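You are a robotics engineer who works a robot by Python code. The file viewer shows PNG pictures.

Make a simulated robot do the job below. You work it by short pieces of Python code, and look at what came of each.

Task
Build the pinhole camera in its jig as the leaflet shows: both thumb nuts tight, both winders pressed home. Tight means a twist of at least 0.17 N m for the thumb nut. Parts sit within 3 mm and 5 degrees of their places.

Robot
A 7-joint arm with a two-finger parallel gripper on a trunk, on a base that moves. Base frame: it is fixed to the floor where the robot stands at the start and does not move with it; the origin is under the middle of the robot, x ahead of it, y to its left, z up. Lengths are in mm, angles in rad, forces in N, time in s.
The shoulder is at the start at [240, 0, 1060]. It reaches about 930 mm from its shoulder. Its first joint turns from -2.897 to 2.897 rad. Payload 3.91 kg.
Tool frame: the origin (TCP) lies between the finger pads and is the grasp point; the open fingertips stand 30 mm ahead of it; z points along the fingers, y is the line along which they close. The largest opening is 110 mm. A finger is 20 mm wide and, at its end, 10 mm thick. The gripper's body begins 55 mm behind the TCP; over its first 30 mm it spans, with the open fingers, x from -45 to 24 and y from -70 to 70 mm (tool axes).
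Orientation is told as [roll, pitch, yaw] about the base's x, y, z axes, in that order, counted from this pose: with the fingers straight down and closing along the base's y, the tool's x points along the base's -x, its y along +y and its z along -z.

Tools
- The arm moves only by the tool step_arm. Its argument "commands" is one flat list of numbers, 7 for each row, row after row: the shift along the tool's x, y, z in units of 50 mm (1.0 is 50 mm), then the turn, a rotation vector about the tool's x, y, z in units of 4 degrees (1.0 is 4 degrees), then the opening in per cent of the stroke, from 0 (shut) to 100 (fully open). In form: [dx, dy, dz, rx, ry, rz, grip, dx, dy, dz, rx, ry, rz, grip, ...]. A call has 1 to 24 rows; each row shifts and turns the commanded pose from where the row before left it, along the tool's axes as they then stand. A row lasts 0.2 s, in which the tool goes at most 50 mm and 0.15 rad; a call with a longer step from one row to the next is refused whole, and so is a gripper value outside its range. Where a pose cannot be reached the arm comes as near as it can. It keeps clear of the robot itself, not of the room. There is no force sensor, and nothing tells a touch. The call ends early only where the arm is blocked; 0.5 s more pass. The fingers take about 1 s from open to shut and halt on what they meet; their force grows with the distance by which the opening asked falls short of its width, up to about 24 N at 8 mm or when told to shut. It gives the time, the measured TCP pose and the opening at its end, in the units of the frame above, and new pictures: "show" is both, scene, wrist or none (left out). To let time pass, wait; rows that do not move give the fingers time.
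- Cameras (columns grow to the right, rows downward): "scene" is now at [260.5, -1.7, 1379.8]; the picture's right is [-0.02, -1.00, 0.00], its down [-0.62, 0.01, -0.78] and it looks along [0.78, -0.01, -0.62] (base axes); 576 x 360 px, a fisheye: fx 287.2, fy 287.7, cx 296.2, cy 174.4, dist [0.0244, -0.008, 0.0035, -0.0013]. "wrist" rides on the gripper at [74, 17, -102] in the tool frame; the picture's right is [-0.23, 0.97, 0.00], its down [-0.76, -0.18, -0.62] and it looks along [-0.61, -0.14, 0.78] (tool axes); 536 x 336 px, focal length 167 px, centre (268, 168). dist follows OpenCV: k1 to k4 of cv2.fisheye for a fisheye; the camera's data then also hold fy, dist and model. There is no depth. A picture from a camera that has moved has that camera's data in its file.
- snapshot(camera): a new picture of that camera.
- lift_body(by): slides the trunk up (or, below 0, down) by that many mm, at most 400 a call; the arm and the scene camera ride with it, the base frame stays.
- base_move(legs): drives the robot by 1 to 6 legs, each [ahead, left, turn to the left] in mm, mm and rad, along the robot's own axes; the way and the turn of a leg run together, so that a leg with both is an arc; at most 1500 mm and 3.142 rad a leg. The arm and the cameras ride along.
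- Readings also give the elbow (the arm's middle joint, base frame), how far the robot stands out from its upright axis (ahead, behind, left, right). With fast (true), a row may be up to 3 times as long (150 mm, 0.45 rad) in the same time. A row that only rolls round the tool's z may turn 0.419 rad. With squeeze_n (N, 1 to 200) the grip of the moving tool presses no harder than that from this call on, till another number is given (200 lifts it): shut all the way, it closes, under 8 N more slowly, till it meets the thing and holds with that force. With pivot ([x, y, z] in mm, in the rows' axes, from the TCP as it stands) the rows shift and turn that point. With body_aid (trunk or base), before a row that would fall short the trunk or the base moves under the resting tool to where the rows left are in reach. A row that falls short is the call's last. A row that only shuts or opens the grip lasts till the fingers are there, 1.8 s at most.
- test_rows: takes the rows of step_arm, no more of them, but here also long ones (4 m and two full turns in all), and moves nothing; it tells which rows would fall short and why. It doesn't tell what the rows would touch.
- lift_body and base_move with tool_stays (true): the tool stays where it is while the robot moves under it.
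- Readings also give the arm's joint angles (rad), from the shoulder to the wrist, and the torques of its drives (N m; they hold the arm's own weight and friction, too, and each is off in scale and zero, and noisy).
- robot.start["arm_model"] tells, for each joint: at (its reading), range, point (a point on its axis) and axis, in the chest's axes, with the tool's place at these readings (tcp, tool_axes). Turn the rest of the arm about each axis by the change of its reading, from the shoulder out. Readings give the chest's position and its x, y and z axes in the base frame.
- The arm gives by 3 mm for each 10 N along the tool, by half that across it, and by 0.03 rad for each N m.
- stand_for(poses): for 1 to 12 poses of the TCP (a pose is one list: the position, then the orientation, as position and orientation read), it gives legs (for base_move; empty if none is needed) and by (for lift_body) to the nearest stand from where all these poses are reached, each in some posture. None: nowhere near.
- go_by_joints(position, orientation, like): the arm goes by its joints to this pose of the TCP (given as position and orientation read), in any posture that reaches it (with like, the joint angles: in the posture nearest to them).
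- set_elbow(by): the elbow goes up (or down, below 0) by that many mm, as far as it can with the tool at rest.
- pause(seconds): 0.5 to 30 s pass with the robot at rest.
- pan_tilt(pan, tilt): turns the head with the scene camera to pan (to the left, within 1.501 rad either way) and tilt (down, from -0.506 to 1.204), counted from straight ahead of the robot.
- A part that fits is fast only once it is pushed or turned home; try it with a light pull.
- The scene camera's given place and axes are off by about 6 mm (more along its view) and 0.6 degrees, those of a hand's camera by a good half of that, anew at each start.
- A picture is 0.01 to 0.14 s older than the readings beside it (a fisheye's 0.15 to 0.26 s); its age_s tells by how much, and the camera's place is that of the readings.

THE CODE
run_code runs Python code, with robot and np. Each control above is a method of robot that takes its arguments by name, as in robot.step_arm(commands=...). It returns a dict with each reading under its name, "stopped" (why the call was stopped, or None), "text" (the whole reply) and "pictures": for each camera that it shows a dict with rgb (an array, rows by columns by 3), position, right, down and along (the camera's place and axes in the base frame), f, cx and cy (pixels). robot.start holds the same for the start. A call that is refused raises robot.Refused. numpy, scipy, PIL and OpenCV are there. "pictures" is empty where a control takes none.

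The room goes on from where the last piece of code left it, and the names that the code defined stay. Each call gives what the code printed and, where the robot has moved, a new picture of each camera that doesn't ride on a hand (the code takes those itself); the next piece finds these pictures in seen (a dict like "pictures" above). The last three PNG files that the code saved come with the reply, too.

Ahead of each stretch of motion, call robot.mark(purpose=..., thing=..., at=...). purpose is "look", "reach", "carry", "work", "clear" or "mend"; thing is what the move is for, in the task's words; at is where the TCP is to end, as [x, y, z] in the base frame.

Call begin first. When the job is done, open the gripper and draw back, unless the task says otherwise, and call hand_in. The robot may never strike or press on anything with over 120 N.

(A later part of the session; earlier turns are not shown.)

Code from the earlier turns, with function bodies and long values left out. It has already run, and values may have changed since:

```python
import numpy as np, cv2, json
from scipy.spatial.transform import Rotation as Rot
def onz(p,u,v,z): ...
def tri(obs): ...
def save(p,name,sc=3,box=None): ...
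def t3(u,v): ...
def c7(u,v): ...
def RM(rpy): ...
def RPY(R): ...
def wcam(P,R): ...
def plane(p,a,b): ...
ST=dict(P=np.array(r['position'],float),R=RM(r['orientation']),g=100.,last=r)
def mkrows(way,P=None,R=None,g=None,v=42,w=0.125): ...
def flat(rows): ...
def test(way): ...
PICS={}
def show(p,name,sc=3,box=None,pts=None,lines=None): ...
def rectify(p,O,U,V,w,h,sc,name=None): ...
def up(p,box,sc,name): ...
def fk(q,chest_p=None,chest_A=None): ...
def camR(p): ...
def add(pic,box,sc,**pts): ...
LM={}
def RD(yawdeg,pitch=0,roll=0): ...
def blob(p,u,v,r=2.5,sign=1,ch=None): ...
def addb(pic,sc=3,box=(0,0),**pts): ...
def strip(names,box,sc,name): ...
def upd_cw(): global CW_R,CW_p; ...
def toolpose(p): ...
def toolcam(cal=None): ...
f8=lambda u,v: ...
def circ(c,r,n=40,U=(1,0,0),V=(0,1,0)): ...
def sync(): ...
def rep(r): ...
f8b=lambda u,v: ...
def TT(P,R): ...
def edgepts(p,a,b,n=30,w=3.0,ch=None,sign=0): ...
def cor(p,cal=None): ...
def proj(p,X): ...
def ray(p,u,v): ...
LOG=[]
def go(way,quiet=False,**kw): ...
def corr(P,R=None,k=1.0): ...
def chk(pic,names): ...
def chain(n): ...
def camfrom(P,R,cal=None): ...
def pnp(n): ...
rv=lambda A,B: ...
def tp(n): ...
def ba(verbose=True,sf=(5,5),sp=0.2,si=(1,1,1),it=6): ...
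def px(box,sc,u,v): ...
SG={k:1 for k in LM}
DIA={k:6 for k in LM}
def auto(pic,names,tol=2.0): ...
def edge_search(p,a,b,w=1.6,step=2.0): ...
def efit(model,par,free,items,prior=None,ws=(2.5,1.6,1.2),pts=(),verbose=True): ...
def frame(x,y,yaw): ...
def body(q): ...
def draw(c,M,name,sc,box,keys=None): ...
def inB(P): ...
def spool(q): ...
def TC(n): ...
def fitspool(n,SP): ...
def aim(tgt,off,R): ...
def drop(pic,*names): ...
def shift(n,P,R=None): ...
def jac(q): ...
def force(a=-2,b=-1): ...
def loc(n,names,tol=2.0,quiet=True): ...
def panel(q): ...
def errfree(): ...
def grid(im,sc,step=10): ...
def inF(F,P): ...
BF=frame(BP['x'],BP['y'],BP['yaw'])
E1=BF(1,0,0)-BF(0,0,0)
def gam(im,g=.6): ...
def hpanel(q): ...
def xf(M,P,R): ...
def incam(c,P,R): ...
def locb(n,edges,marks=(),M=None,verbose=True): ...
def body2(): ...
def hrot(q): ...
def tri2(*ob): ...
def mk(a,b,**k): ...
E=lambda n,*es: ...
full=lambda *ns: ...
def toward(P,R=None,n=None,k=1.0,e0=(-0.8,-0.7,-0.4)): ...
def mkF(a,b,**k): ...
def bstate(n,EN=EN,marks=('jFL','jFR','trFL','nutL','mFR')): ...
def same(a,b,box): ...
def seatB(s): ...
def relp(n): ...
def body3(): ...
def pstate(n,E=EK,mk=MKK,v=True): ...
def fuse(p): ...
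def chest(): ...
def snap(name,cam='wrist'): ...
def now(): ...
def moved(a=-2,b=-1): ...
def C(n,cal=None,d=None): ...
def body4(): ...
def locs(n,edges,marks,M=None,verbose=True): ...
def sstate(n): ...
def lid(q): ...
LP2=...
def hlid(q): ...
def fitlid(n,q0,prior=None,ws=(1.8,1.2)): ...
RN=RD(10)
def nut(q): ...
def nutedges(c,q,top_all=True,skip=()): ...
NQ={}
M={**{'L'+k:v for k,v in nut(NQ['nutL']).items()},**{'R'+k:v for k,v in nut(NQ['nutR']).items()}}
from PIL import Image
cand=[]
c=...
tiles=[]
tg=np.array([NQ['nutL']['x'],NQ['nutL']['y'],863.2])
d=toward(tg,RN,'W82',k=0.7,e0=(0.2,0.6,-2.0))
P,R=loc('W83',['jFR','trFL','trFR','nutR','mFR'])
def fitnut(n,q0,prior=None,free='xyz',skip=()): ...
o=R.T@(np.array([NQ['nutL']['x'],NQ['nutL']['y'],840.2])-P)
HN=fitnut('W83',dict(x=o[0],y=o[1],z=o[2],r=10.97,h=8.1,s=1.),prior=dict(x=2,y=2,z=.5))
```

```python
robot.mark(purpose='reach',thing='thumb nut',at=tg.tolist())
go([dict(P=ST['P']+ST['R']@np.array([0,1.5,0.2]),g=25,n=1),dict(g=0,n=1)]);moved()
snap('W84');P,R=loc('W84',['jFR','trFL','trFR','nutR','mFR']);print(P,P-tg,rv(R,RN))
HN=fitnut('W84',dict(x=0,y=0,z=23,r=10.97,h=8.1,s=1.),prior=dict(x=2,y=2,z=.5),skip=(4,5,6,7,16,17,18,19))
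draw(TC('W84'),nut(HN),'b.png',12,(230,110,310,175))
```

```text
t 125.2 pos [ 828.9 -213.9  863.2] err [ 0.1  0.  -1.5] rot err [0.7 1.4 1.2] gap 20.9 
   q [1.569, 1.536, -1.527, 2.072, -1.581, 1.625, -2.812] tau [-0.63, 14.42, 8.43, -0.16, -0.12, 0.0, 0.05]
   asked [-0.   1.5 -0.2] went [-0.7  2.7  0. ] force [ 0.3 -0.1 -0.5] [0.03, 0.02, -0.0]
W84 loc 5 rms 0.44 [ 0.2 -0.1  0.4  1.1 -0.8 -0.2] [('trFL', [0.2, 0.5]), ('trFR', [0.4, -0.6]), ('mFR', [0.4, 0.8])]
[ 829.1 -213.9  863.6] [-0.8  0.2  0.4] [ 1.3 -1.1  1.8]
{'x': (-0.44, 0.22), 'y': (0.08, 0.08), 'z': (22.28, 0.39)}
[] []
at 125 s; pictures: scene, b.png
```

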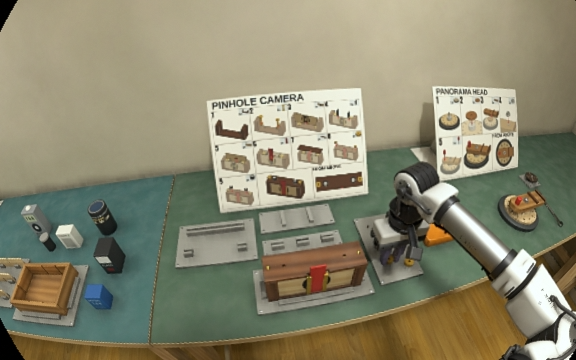

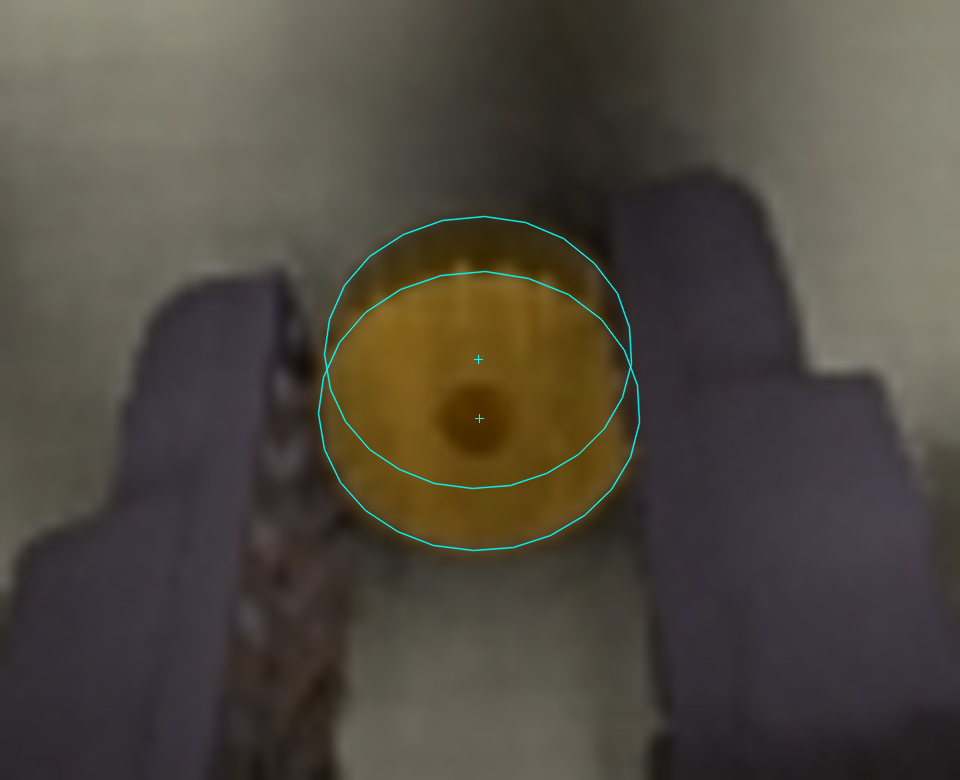

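```python
print([j['range'] for j in robot.start['arm_model']['joints']] if 'joints' in robot.start['arm_model'] else robot.start['arm_model'])
LM.pop('nutL')
P0=ST['P'].copy();Y0=54
SLp=BF(-0.2,89.8,0)
hov=np.array([SLp[0],SLp[1],980])+[0.3,0,1.5]
way=[dict(P=P0+[0,0,10],v=10),dict(P=P0+[0,0,40],v=30),dict(P=BF(12,-165,965),v=35),dict(P=BF(6,-100,992),R=RD(18),v=40),dict(P=BF(0,60,990),R=RD(48),v=40,w=.14),dict(P=hov,R=RD(Y0),v=18)]
print(test(way))
```

```text
{'at': [0.69464, 1.88583, -0.85888, 2.28202, -0.84491, 1.83958, -1.33099], 'range': [[-2.86234, 2.86234], [-1.15192, 2.16421], [-2.56563, 2.56563], [0.03491, 2.56563], [-2.86234, 2.86234], [-2.00713, 2.00713], [-3.00197, 3.00197]], 'point': [[100.0, 0.0, 100.0], [100.0, 0.0, 0.0], [178.9, -65.7, 33.5], [374.6, -194.0, 133.4], [375.5, -86.1, 186.9], [319.8, 143.1, 252.6], [319.8, 143.3, 182.6]], 'axis': [[0.0, 0.0, -1.0], [-0.6402, -0.7682, 0.0], [0.7305, -0.6087, 0.3098], [-0.5984, -0.3517, 0.7199], [-0.2274, 0.9361, 0.2683], [-0.9718, -0.2359, -0.0009], [0.0002, 0.003, -1.0]], 'slides': [False, False, False, False, False, False, False], 'tcp': [319.8, 143.7, 47.6], 'tool_axes': [[-1.0, 0.0018, -0.0002], [0.0018, 1.0, 0.003], [0.0002, 0.003, -1.0]]}
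13 rows every row is in reach
None
at 125 s; pictures: scene
```

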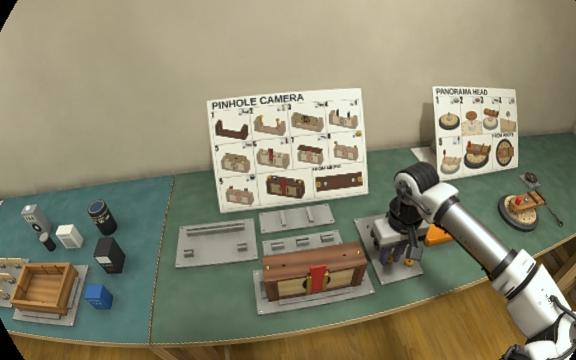

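```python
def tst(way):
    rows,_,_,_=mkrows(way);print(len(rows),robot.test_rows(commands=flat(rows))['text'][:600])
for y0 in(54,62,68):
  w2=[dict(q,n=1) for q in way[:-1]]+[dict(P=hov,R=RD(y0),n=1),dict(P=hov-[0,0,25],n=1)]
  w2+=[dict(R=RD(y),n=1) for y in(0,-60,-120,-180,-220,-240,-250,-260,-270,-280)]
  tst(w2)
```

```text
17 every row is in reach
17 every row is in reach
17 every row is in reach
at 125 s; pictures: scene
```

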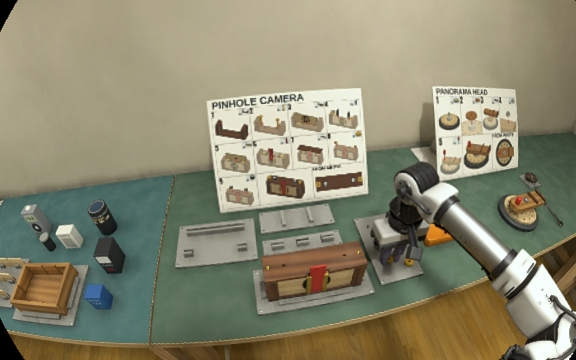

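```python
robot.mark(purpose='carry',thing='thumb nut',at=[SLp[0],SLp[1],955])
go(way)
snap('W85');snap('S85','scene')
P,R=loc('W85',['mFL','mBL','pFR','pBR','jBL','jFL','pFL']);print(inB(P),rv(R,RD(Y0)))
HN=fitnut('W85',dict(x=-.7,y=0,z=22.8,r=10.97,h=8.1,s=1.),prior=dict(x=2,y=2,z=.3),skip=(4,5,6,7,16,17,18,19))
o=BF(0,0,0);LP3=dict(LP2);LP3.update(x=o[0],y=o[1],zt=914.0,yaw=9.85,t=7.9)
draw(C('W85'),{**lid(LP3),'tip':BF(-.2,89.8,921)},'b.png',5,(130,20,400,220))
show(PICS['S85'],'a.png',8,(230,200,380,310))
```

```text
t 128.4 pos [767.9  53.1 979.1] err [-1.2  0.6 -2.4] rot err [2.  2.  0.3] gap 20.9 
   q [1.063, 1.74, -1.234, 2.372, -1.208, 1.676, -2.721] tau [-0.68, 11.45, 6.77, -3.04, -0.08, 0.03, 0.01]
W85 loc 3 rms 0.66 [-0.3  0.2  0.2  0.1  0.   0.4] [('mFL', [0.8, 1.0]), ('jBL', [-0.9, -0.1])]
[ -1.2  90.8 979.3] [2.2 2.  0.6]
{'x': (-0.56, 0.2), 'y': (0.13, 0.1), 'z': (22.53, 0.36)}
[('t0', 2, -0.38), ('t1', 2, -0.51), ('b1', 1, 0.41), ('t8', 2, -0.34), ('t13', 2, -0.34), ('t21', 2, -0.51), ('b23', 1, 0.35)] []
at 128 s; pictures: scene, b.png, a.png
```

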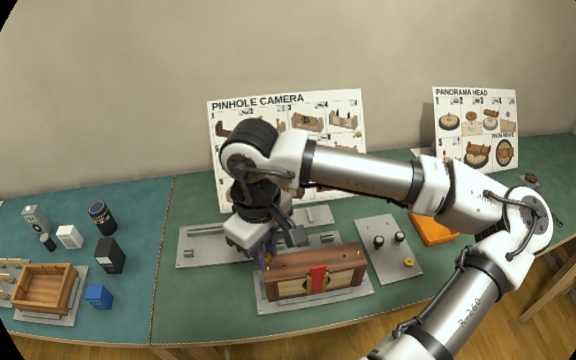

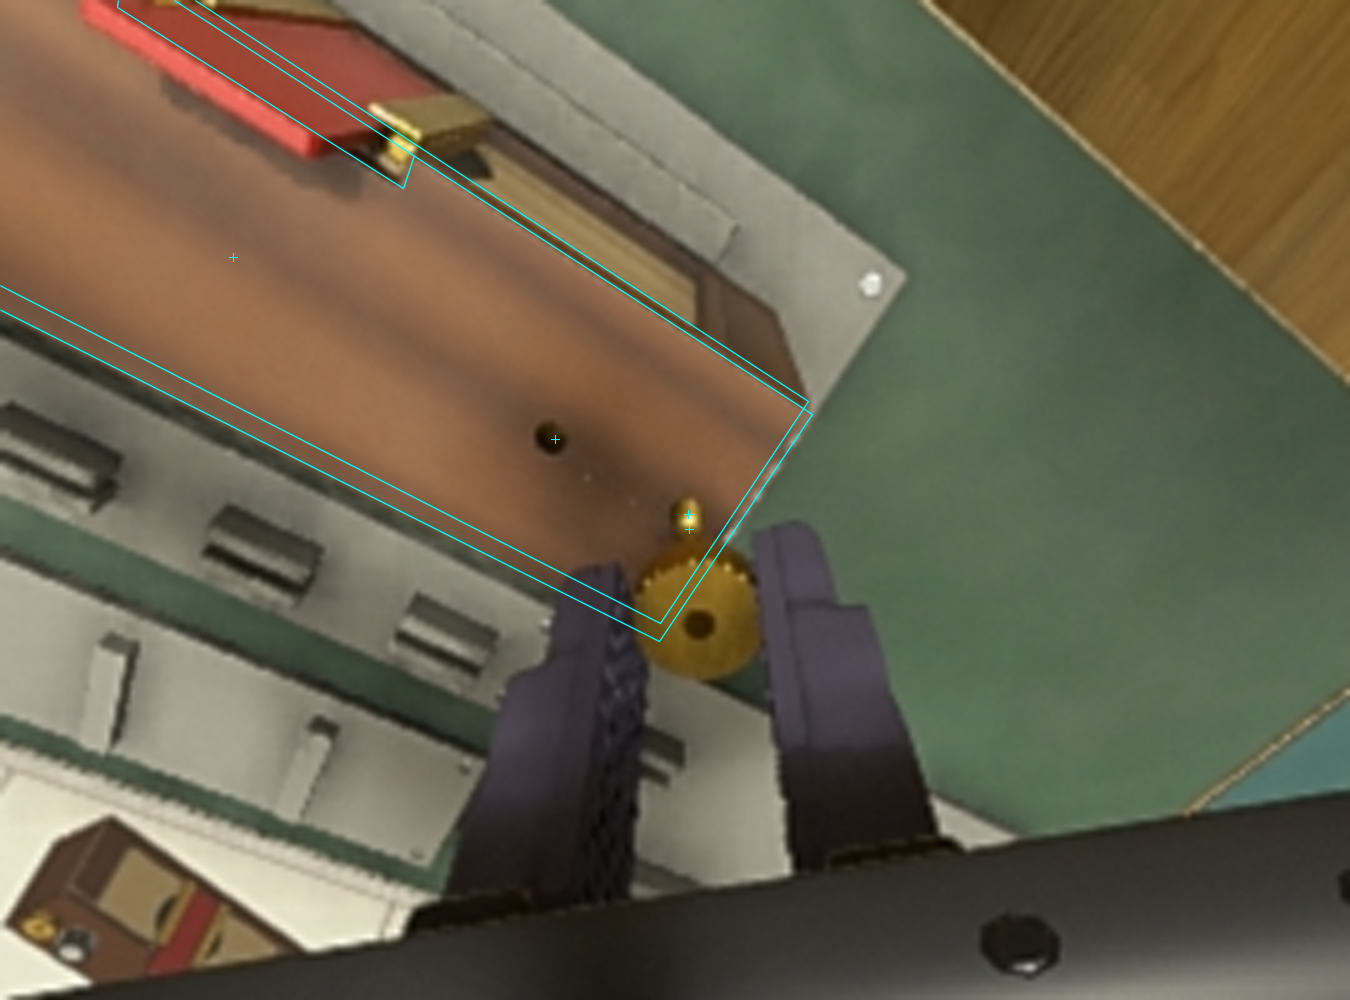

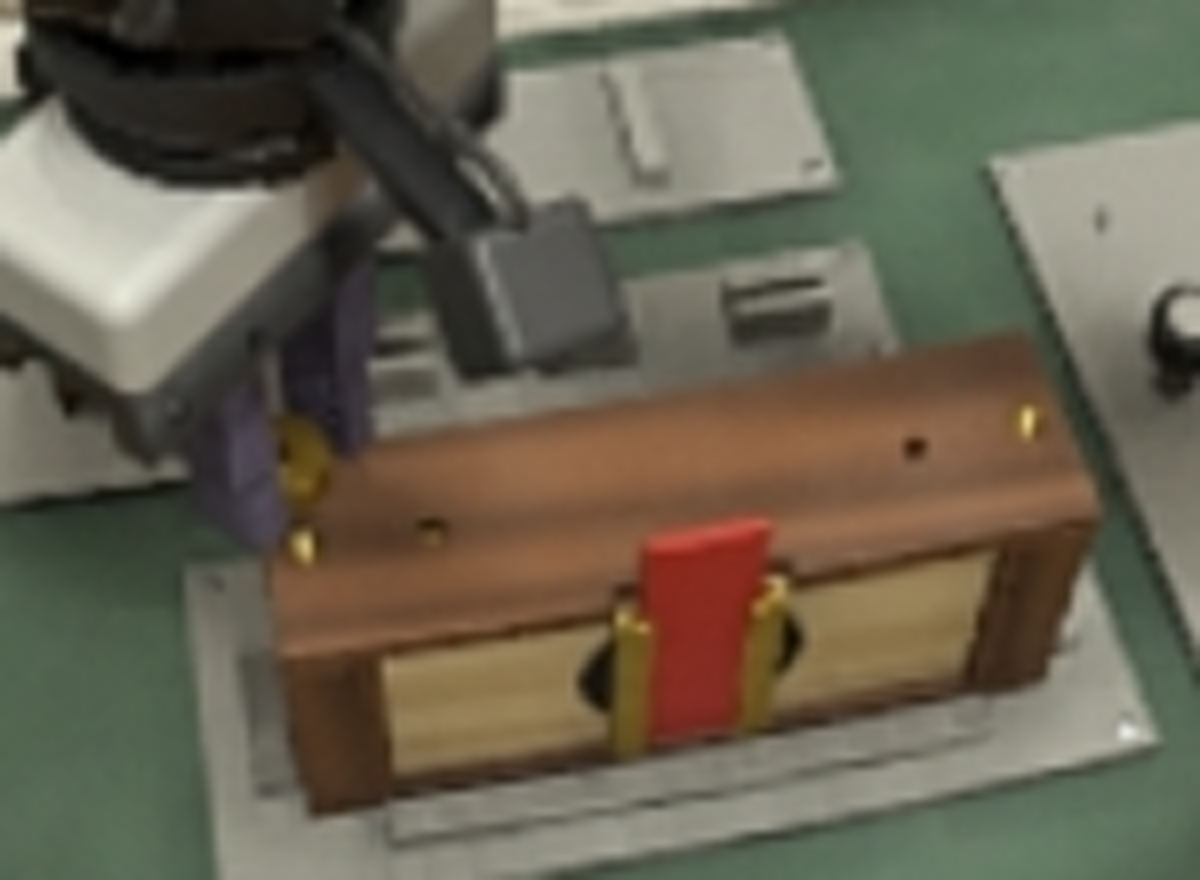

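```python
PICS['W85']['d']=np.zeros(6);P,R=loc('W85',['jFL','mBL','mBR','mFR']);c=C('W85');p=PICS['W85']
M=lid(LP3);pts=[(c,'WL',blob(p,*proj(c,M['WL']),4,-1),.2)]
LQ=efit(lid,LP3,['x','y','yaw','zt'],[(c,'back',.2,.62),(c,'left',.05,.5),(c,'front',.02,.33)],prior=dict(zt=.5,yaw=.3),pts=pts,ws=(1.8,1.2))
M=lid(LQ);print(inB(M['SL']),inB(M['c']),inB(P))
def stud(b0,r=2.75,z0=914,z1=918.5,z2=921):
    S={}
    for j,(z,rr) in enumerate(((z0,r),(z1,r),(z2,0.8))):
        q=circ([b0[0],b0[1],z],rr,12)
        for i in range(12):S['s%d_%d'%(j,i)]=(q[i],q[i+1])
    return S
draw(c,{**M,**stud(M['SL']),**{'n'+k:v for k,v in xf(nut(HN),P,R).items() if k in('hole','foot')}},'b.png',16,(230,95,300,160))
show(p,'c.png',24,(250,108,286,140))
show(PICS['S85'],'a.png',14,(360,215,430,285))
```

```text
W85 loc 3 rms 0.12 [-0.3  0.2  0.3 -0.1 -0.1  0.6] []
{'x': (782.69, 0.34), 'y': (-37.2, 0.26), 'yaw': (9.41, 0.21), 'zt': (918.33, 0.65)}
[('front', 37, 0.64)] []
[ -1.1  88.7 918.3] [ -1.8  -1.  918.3] [ -1.2  90.8 979.4]
at 128 s; pictures: b.png, c.png, a.png
```

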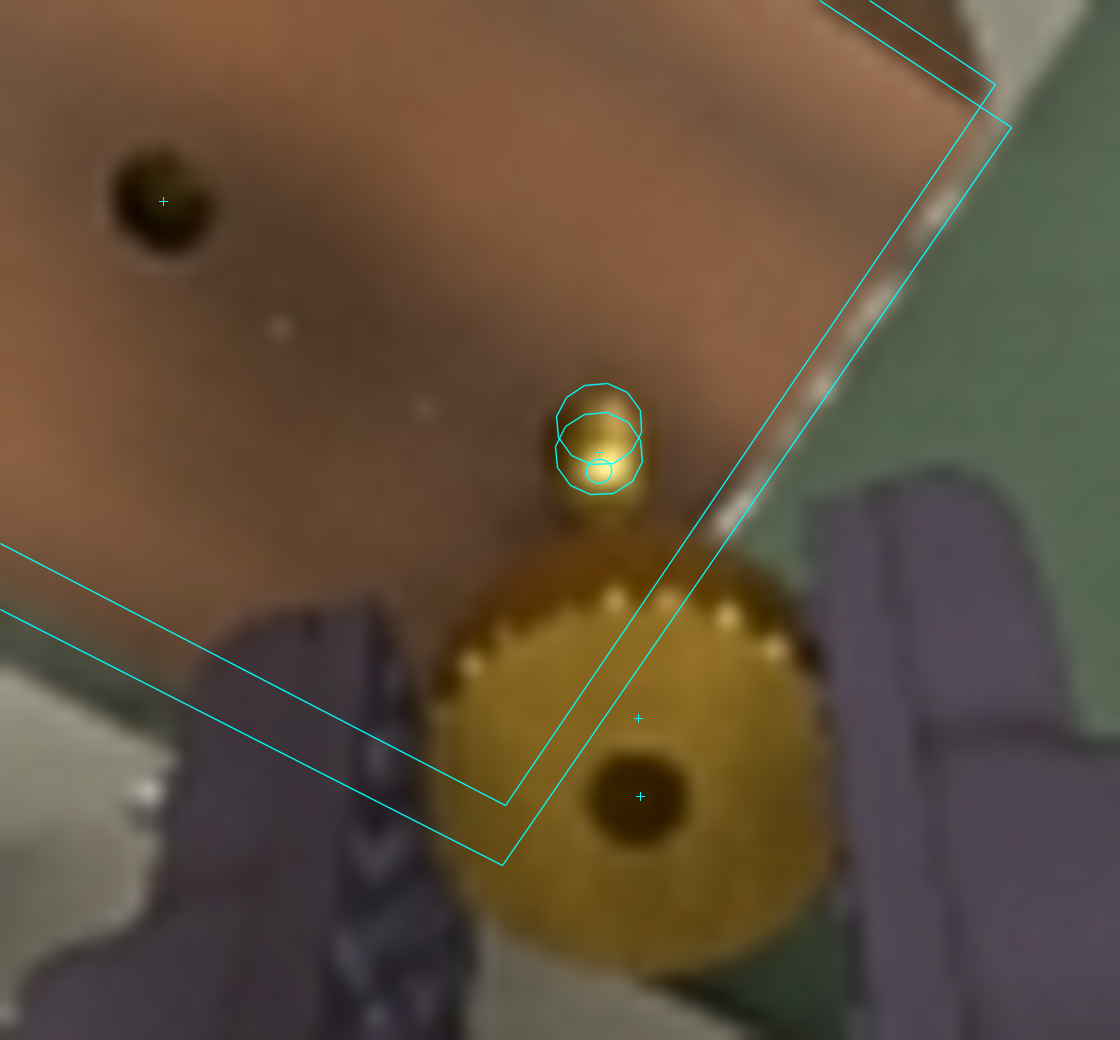

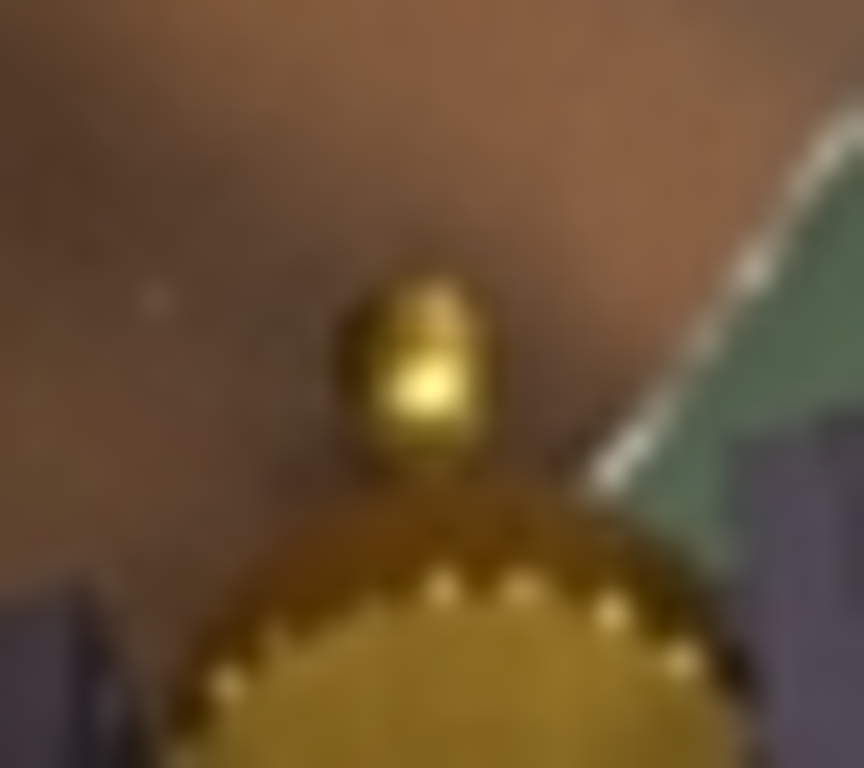

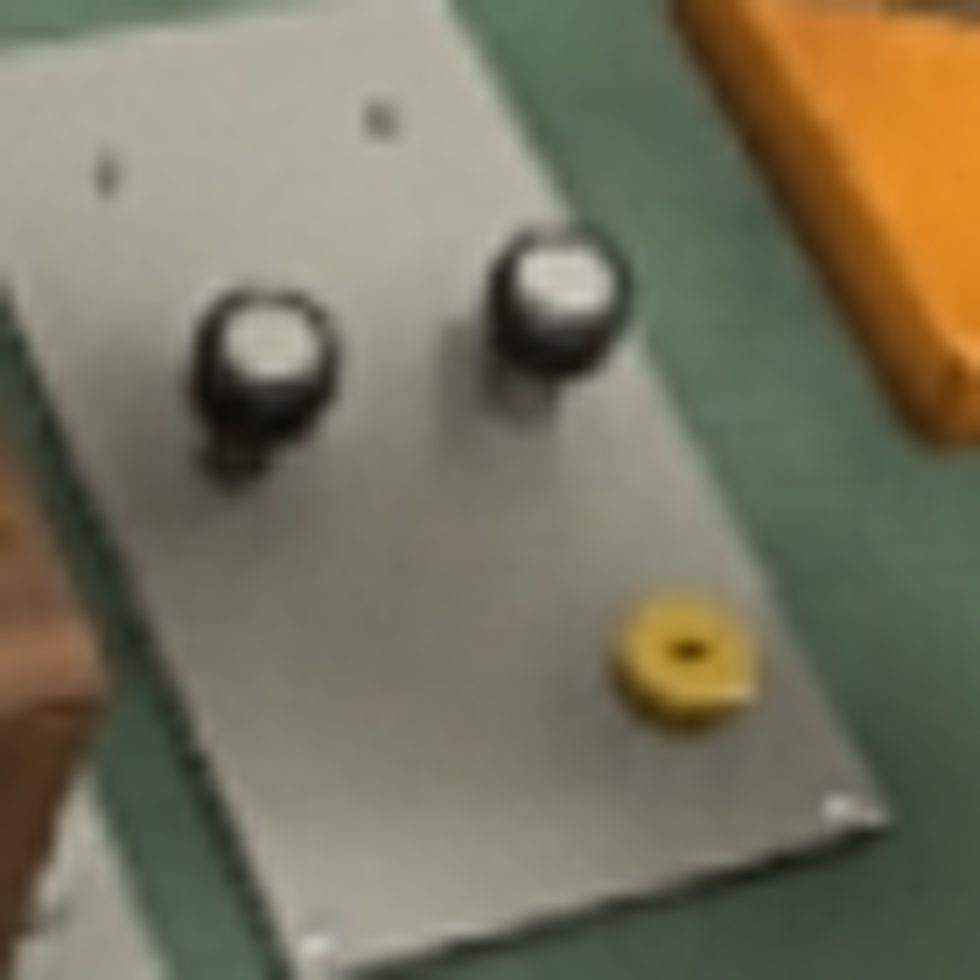

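```python
M=lid(LP3);print('WL',inB(onz(c,*blob(p,*proj(c,M['WL']),4,-1),914.0)))
print('corner',inB(onz(c,*px((230,95,300,160),16,975,122),914.0)))
print('stud far edge',inB(onz(c,*px((250,108,286,140),24,425,272),914.0)))
print('stud axis',inB(onz(c,*px((250,108,286,140),24,425,345),914.0)),inB(onz(c,*px((250,108,286,140),24,430,398),919.3)))
LQ=efit(lid,LP3,['x','y','yaw'],[(c,'back',.2,.62),(c,'left',.02,.12),(c,'front',.02,.1)],prior=dict(yaw=.2),pts=pts,ws=(1.0,0.8))
M=lid(LQ);print(inB(M['SL']),inB(M['c']),inB(P))
draw(c,{**M,**stud(M['SL'],3,914,919.3,922.3)},'b.png',6,(130,20,320,170))
print('nut hole',inB(P+R@np.array([HN['x'],HN['y'],35.3])))
```

```text
WL [  0.7  59.1 914. ]
corner [-28.7  98.2 914. ]
stud far edge [ -3.3  87.8 914. ]
stud axis [ -0.5  89.4 914. ] [ -0.6  89.6 919.3]
{'x': (784.85, 0.17), 'y': (-35.34, 0.21), 'yaw': (10.17, 0.14)}
[] [('WL', [1.4, 0.3])]
[  0.1  90.2 914. ] [  0.6   0.5 914. ] [ -1.2  90.8 979.4]
nut hole [ -0.9  91.4 944.1]
at 128 s; pictures: b.png
```

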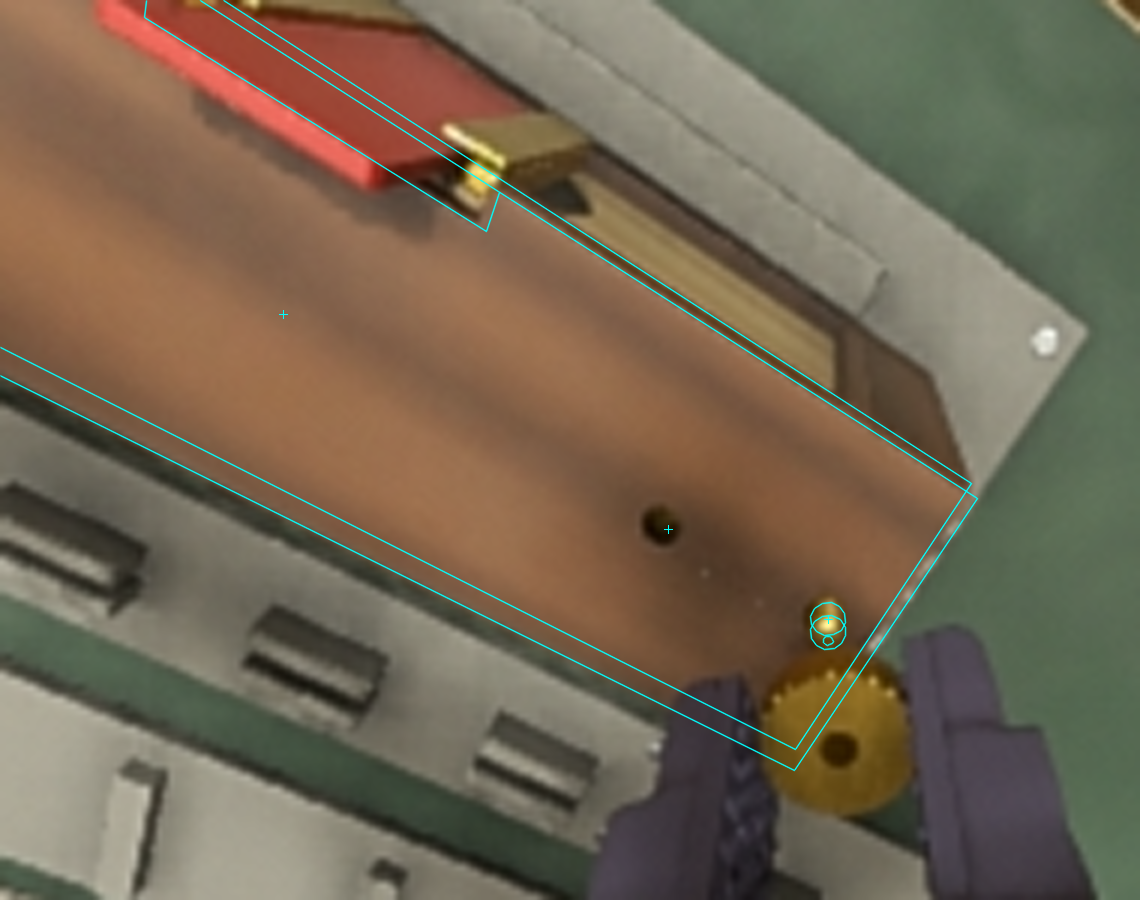

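```python
LM['hWL']=BF(0.7,59.1,914.0);DIA['hWL']=6;SG['hWL']=-1
STL=BF(-0.45,89.55,0)
off=np.array([HN['x'],HN['y'],35.3])
tg=aim([STL[0],STL[1],925],off,RD(Y0))
d=shift('W85',tg,RD(Y0))
d=toward(tg,RD(Y0),'W85',k=0.7,e0=(-0.2,0.4,-2.0))
print(inB(tg),d['P']-tg)
robot.mark(purpose='carry',thing='thumb nut',at=[tg[0],tg[1],955])
go([dict(P=d['P']+[0,0,6],R=d['R'],v=14),dict(P=d['P'],v=6)]);moved()
snap('W86');snap('S86','scene')
LL=['jFL','mBL','mBR','mFR','hWL']
P,R=loc('W86',LL);print(inB(P),rv(R,RD(Y0)),'hole',inB(P+R@off))
show(PICS['W86'],'b.png',5,(130,20,400,220))
show(PICS['S86'],'a.png',14,(245,235,305,295))
```

```text
[ -0.8  89.1 960.3] [ 1.1 -0.7  2. ]
t 129.2 pos [769.6  51.6 961.1] err [ 0.2  0.6 -1.2] rot err [3.5 1.7 1.3] gap 20.9 
   q [1.066, 1.717, -1.281, 2.386, -1.257, 1.656, -2.723] tau [-0.21, 11.5, 6.66, -2.33, -0.19, -0.01, -0.02]
   asked [  0.1  -1.6 -19.2] went [  1.4  -1.8 -18. ] force [-1.9 -0.8 -1.3] [0.21, -0.45, 0.03]
W86 loc 4 rms 0.18 [0.1 0.4 0.3 0.1 0.3 0.8] []
[  0.7  89.1 961.4] [2.9 1.3 0.8] hole [  1.   89.7 926.1]
at 129 s; pictures: scene, b.png, a.png
```

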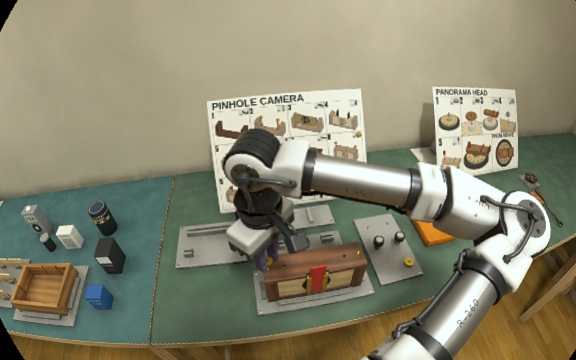

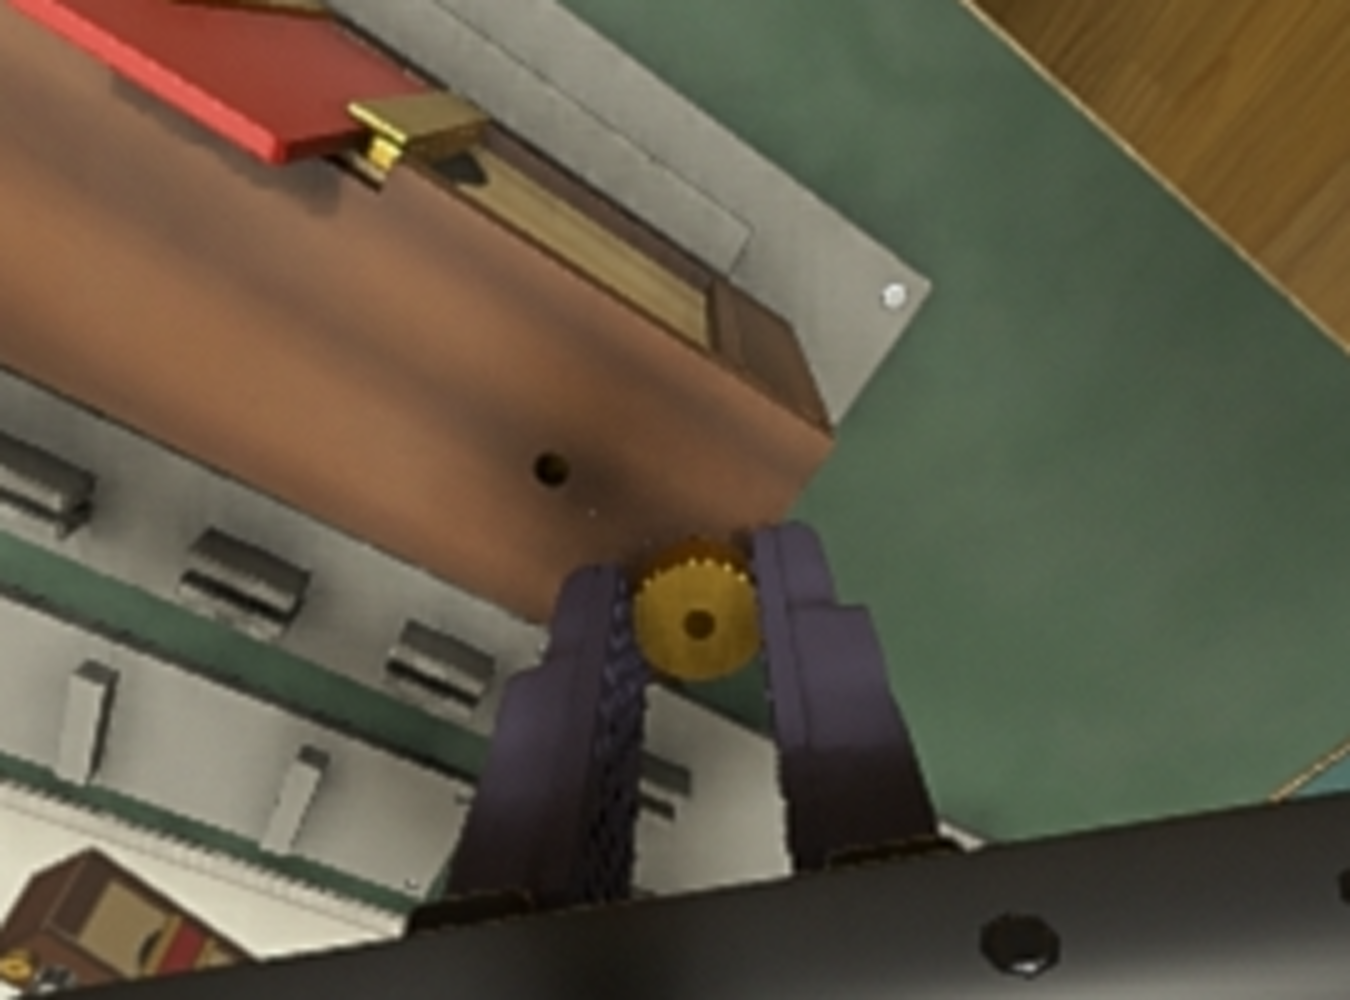

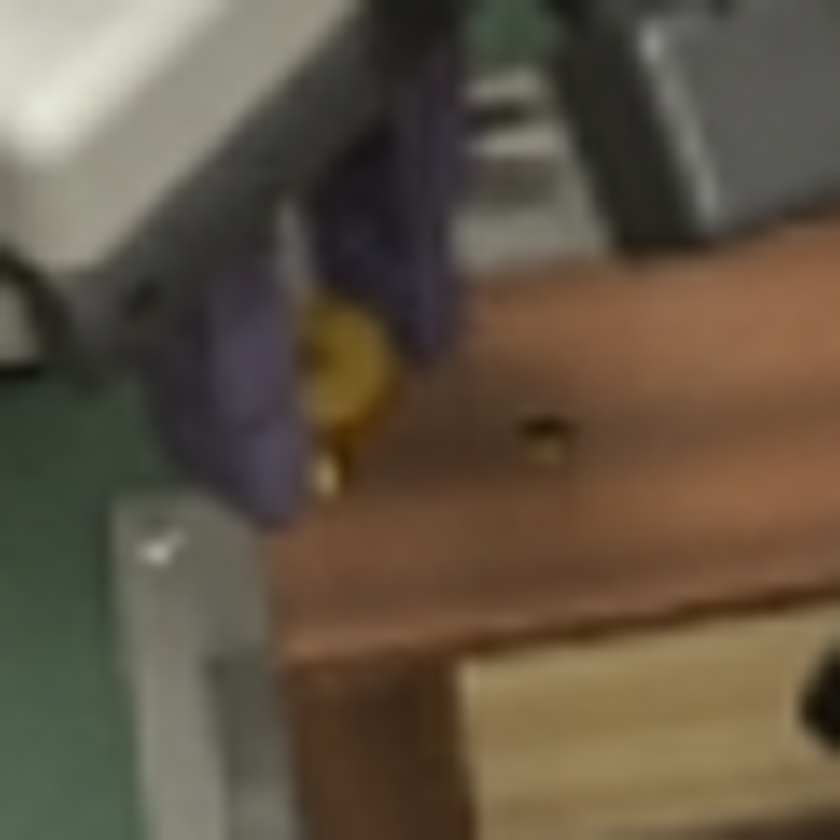

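```python
robot.mark(purpose='carry',thing='thumb nut',at=[tg[0],tg[1],955])
P0=ST['P'].copy()
go([dict(P=P0-1.1*E1+[0,0,-2.5],n=1),dict(P=P0-1.1*E1+[0,0,-7.5],n=2)]);moved()
snap('W87');snap('S87','scene')
P,R=loc('W87',LL);print(inB(P),rv(R,RD(Y0)),'hole',inB(P+R@off))
HN2=fitnut('W87',HN,prior=dict(x=2,y=2,z=1),skip=(4,5,6,7,16,17,18,19))
show(PICS['W87'],'b.png',12,(230,110,310,175))
show(PICS['S87'],'a.png',14,(245,235,305,295))
```

```text
t 130.3 pos [769.2  51.6 953.2] err [ 0.8  0.8 -1.6] rot err [2.8 2.3 1.5] gap 20.9 
   q [1.068, 1.707, -1.302, 2.396, -1.278, 1.648, -2.721] tau [-0.14, 11.48, 6.6, -2.19, -0.18, -0.07, 0.07]
   asked [-1.1  0.  -7.5] went [-0.5  0.1 -7.9] force [-0.5  0.2 -0.4] [0.03, -0.1, -0.09]
W87 loc 4 rms 0.10 [-0.3  0.3  0.3 -0.1  0.   0.3] []
[ -0.2  89.2 953.5] [2.  1.6 0.6] hole [  0.   89.7 918.2]
{'x': (0.22, 0.24), 'y': (0.17, 0.1), 'z': (21.24, 0.42)}
[('t1', 2, -0.32), ('b3', 1, 0.82), ('t8', 2, -0.37), ('t21', 2, -0.37), ('b22', 2, 0.33)] []
at 130 s; pictures: scene, b.png, a.png
```

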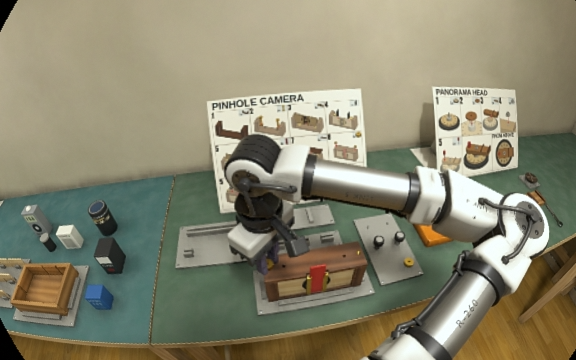

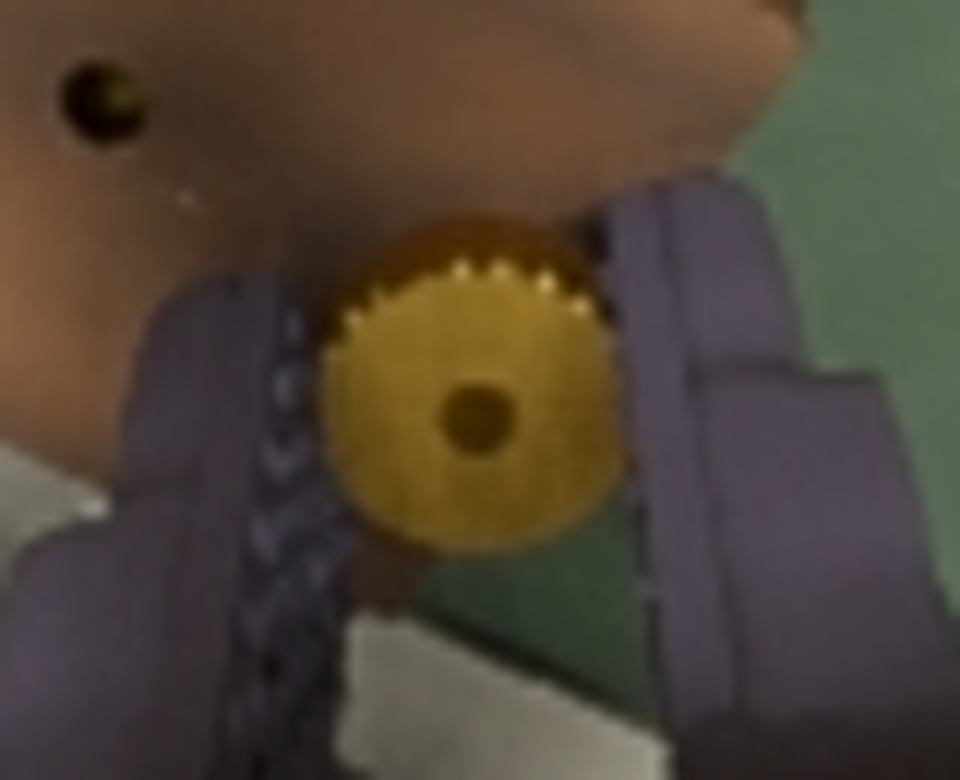

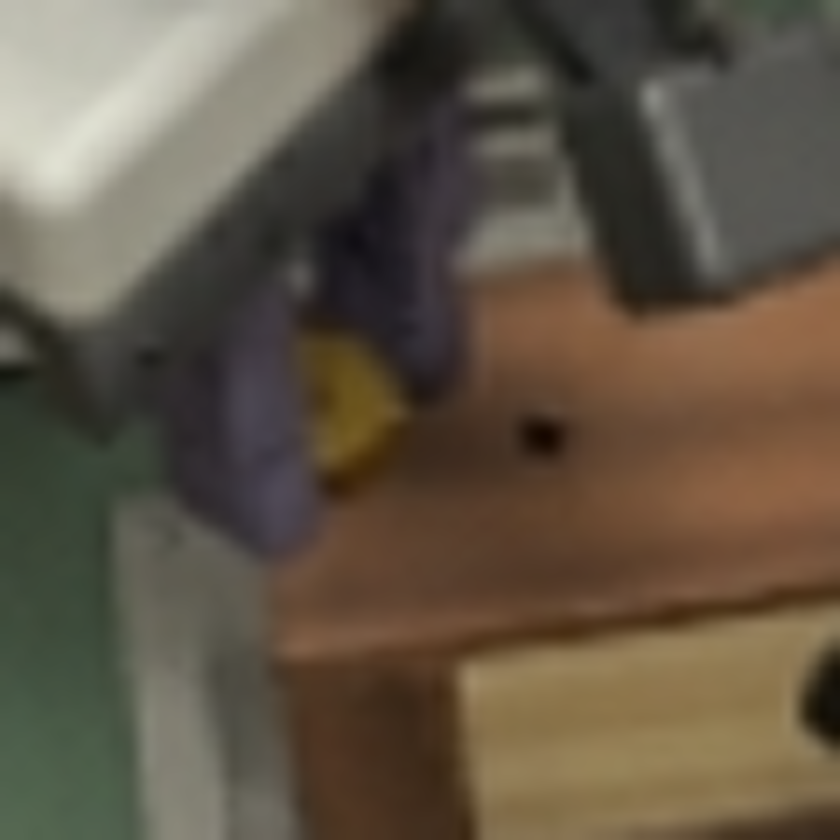

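```python
robot.mark(purpose='carry',thing='thumb nut',at=[tg[0],tg[1],951])
go([dict(P=ST['P']-0.3*E1+[0,0,-3.2],n=2)]);moved()
snap('W88')
P,R=loc('W88',LL);print(inB(P),rv(R,RD(Y0)),'hole',inB(P+R@off))
def nhole(n): return np.round(blob(PICS[n],269.5,144.5,4.5,-1),2)
print([nhole(n) for n in('W85','W86','W87','W88')])
show(PICS['W88'],'b.png',12,(230,110,310,175))
```

```text
t 130.9 pos [768.3  52.  951.8] err [0.2 1.3 0.1] rot err [ 2.2 -1.7  0.4] gap 20.9 
   q [1.068, 1.707, -1.306, 2.4, -1.285, 1.644, -2.717] tau [-0.38, 10.46, 3.79, -0.56, 0.2, 0.03, 0.06]
   asked [-0.3 -0.  -3.2] went [-0.8  0.5 -1.4] force [-2.   0.6 -9.1] [-0.07, -0.03, 0.01]
W88 loc 4 rms 0.15 [ 0.3 -0.1  0.7 -0.1 -0.7  0.3] []
[ -0.5  89.3 952.4] [ 1.4 -3.2 -0.5] hole [ -0.1  89.8 917.1]
[array([269.4, 144.6]), array([269.5, 144.5]), array([269.4, 144.6]), array([269.4, 144.6])]
at 131 s; pictures: scene, b.png
```

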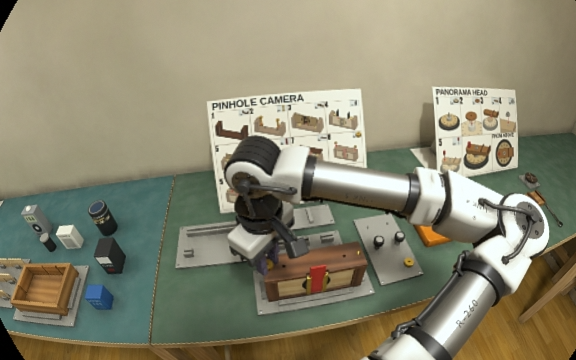

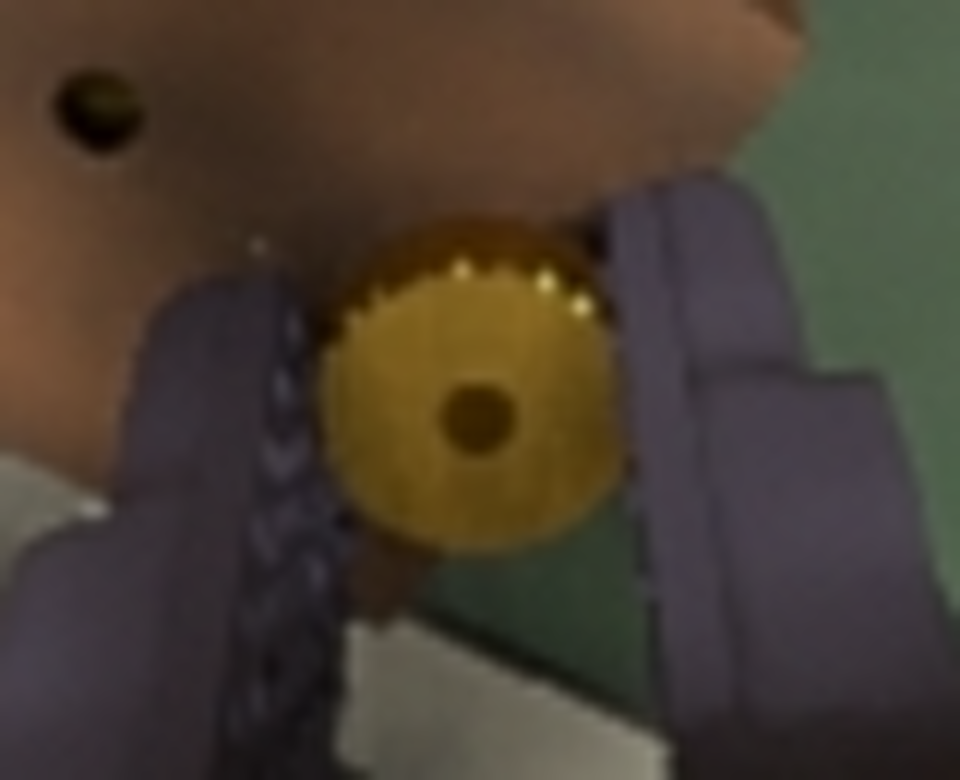

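```python
YAW=[Y0]
def twist(deg,piv,dz=0,step=0.40,g=None,**kw):
    """roll about the tool's z through piv; deg>0 is clockwise from above"""
    a=np.radians(deg);n=max(1,int(np.ceil(abs(a)/step-1e-6)));g=ST['g'] if g is None else g;piv=np.array(piv,float)
    rows=[[0,0,dz/n/50,0,0,a/n/np.radians(4),float(g)] for i in range(n)]
    if kw.pop('test',False): print(robot.test_rows(commands=flat(rows),**({'pivot':piv.tolist()} if piv.any() else {}))['text']);return
    q0=ST['last']['joint angles']
    r=robot.step_arm(commands=flat(rows),**({'pivot':piv.tolist()} if piv.any() else {}),**kw)
    if r['stopped']: print('STOPPED',r['text'])
    R1=ST['R']@Rot.from_rotvec([0,0,a]).as_matrix();P1=ST['P']+ST['R']@piv+ST['R'][:,2]*dz-R1@piv
    ST.update(P=P1,R=R1,g=g,last=r);YAW[0]-=deg;P,R=now()
    LOG.append(dict(cP=P1.copy(),cR=R1.copy(),P=P,R=R,q=r['joint angles'],q0=q0,tau=r['joint torques'],rP=r['position'],rO=r['orientation'],t=r['clock']));rep(r);return r
piv=[-0.55,0.1,0]
try: twist(160,piv,test=True)
except Exception as e: print('ERR',e)
print(np.round([l['tau'][6] for l in LOG[-40:]],2), np.round([l['q'][6]-l['q0'][6] for l in LOG[-40:]],2))
```

```text
every row is in reach
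[ 0.1  0.1  0.   0.   0.1  0.1  0.1 -0.   0.1 -0.1 -0.   0.1  0.1  0.1  0.   0.   0.   0.   0.1  0.   0.1  0.   0.1  0.1  0.1  0.   0.1  0.   0.   0.   0.1
 -0.   0.   0.1  0.1  0.1  0.  -0.   0.1  0.1] [-0.   1.9  0.   0.  -0.2  0.   0.   0.   0.   0.   0.   0.  -0.  -0.2  0.   0.   0.2 -0.   0.   0.   0.   0.   0.   0.  -0.  -0.1  0.   0.   0.2  0.   0.
  0.  -0.  -2.2 -0.   0.   0.1 -0.   0.   0. ]
at 131 s; pictures: scene
```

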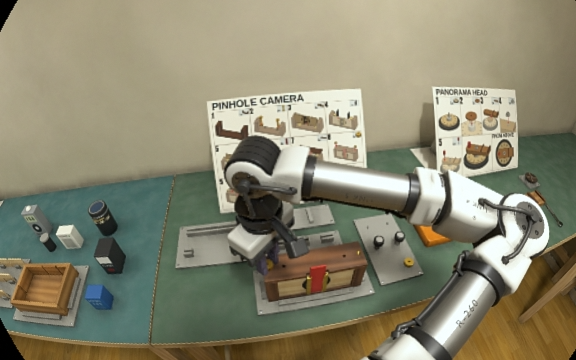

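```python
robot.mark(purpose='work',thing='thumb nut',at=[tg[0],tg[1],950])
iC=len(LOG)-2   # free reference
twist(160,piv,squeeze_n=16)
print(force(iC,-1))
snap('W89')
P,R=loc('W89',['jFL','jBL','mFL','mBL','pFR','hWL']);print(inB(P),'hole',inB(P+R@off))
print([nhole(n) for n in('W88','W89')])
show(PICS['W89'],'b.png',12,(230,110,310,175))
show(PICS['W89'],'c.png',2.5)
```

```text
t 132.7 pos [768.5  53.1 951.1] err [ 0.1  1.4 -0.5] rot err [ 4.5 -0.8 -2.1] gap 19.7 
   q [1.11, 1.892, -1.367, 2.398, -1.206, 1.464, 0.019] tau [0.22, 11.77, 5.72, -2.6, 0.08, 0.65, 0.1]
(array([ 0.6, -1.9,  0.2]), [-0.26, 0.6, -0.03])
W89 loc 5 rms 0.17 [-0.1  0.4  0.1  0.2  0.1  0.5] []
[ -0.4  90.9 951.3] hole [ -0.5  90.5 916. ]
[array([269.4, 144.6]), array([269.4, 145.3])]
at 133 s; pictures: scene, b.png, c.png
```

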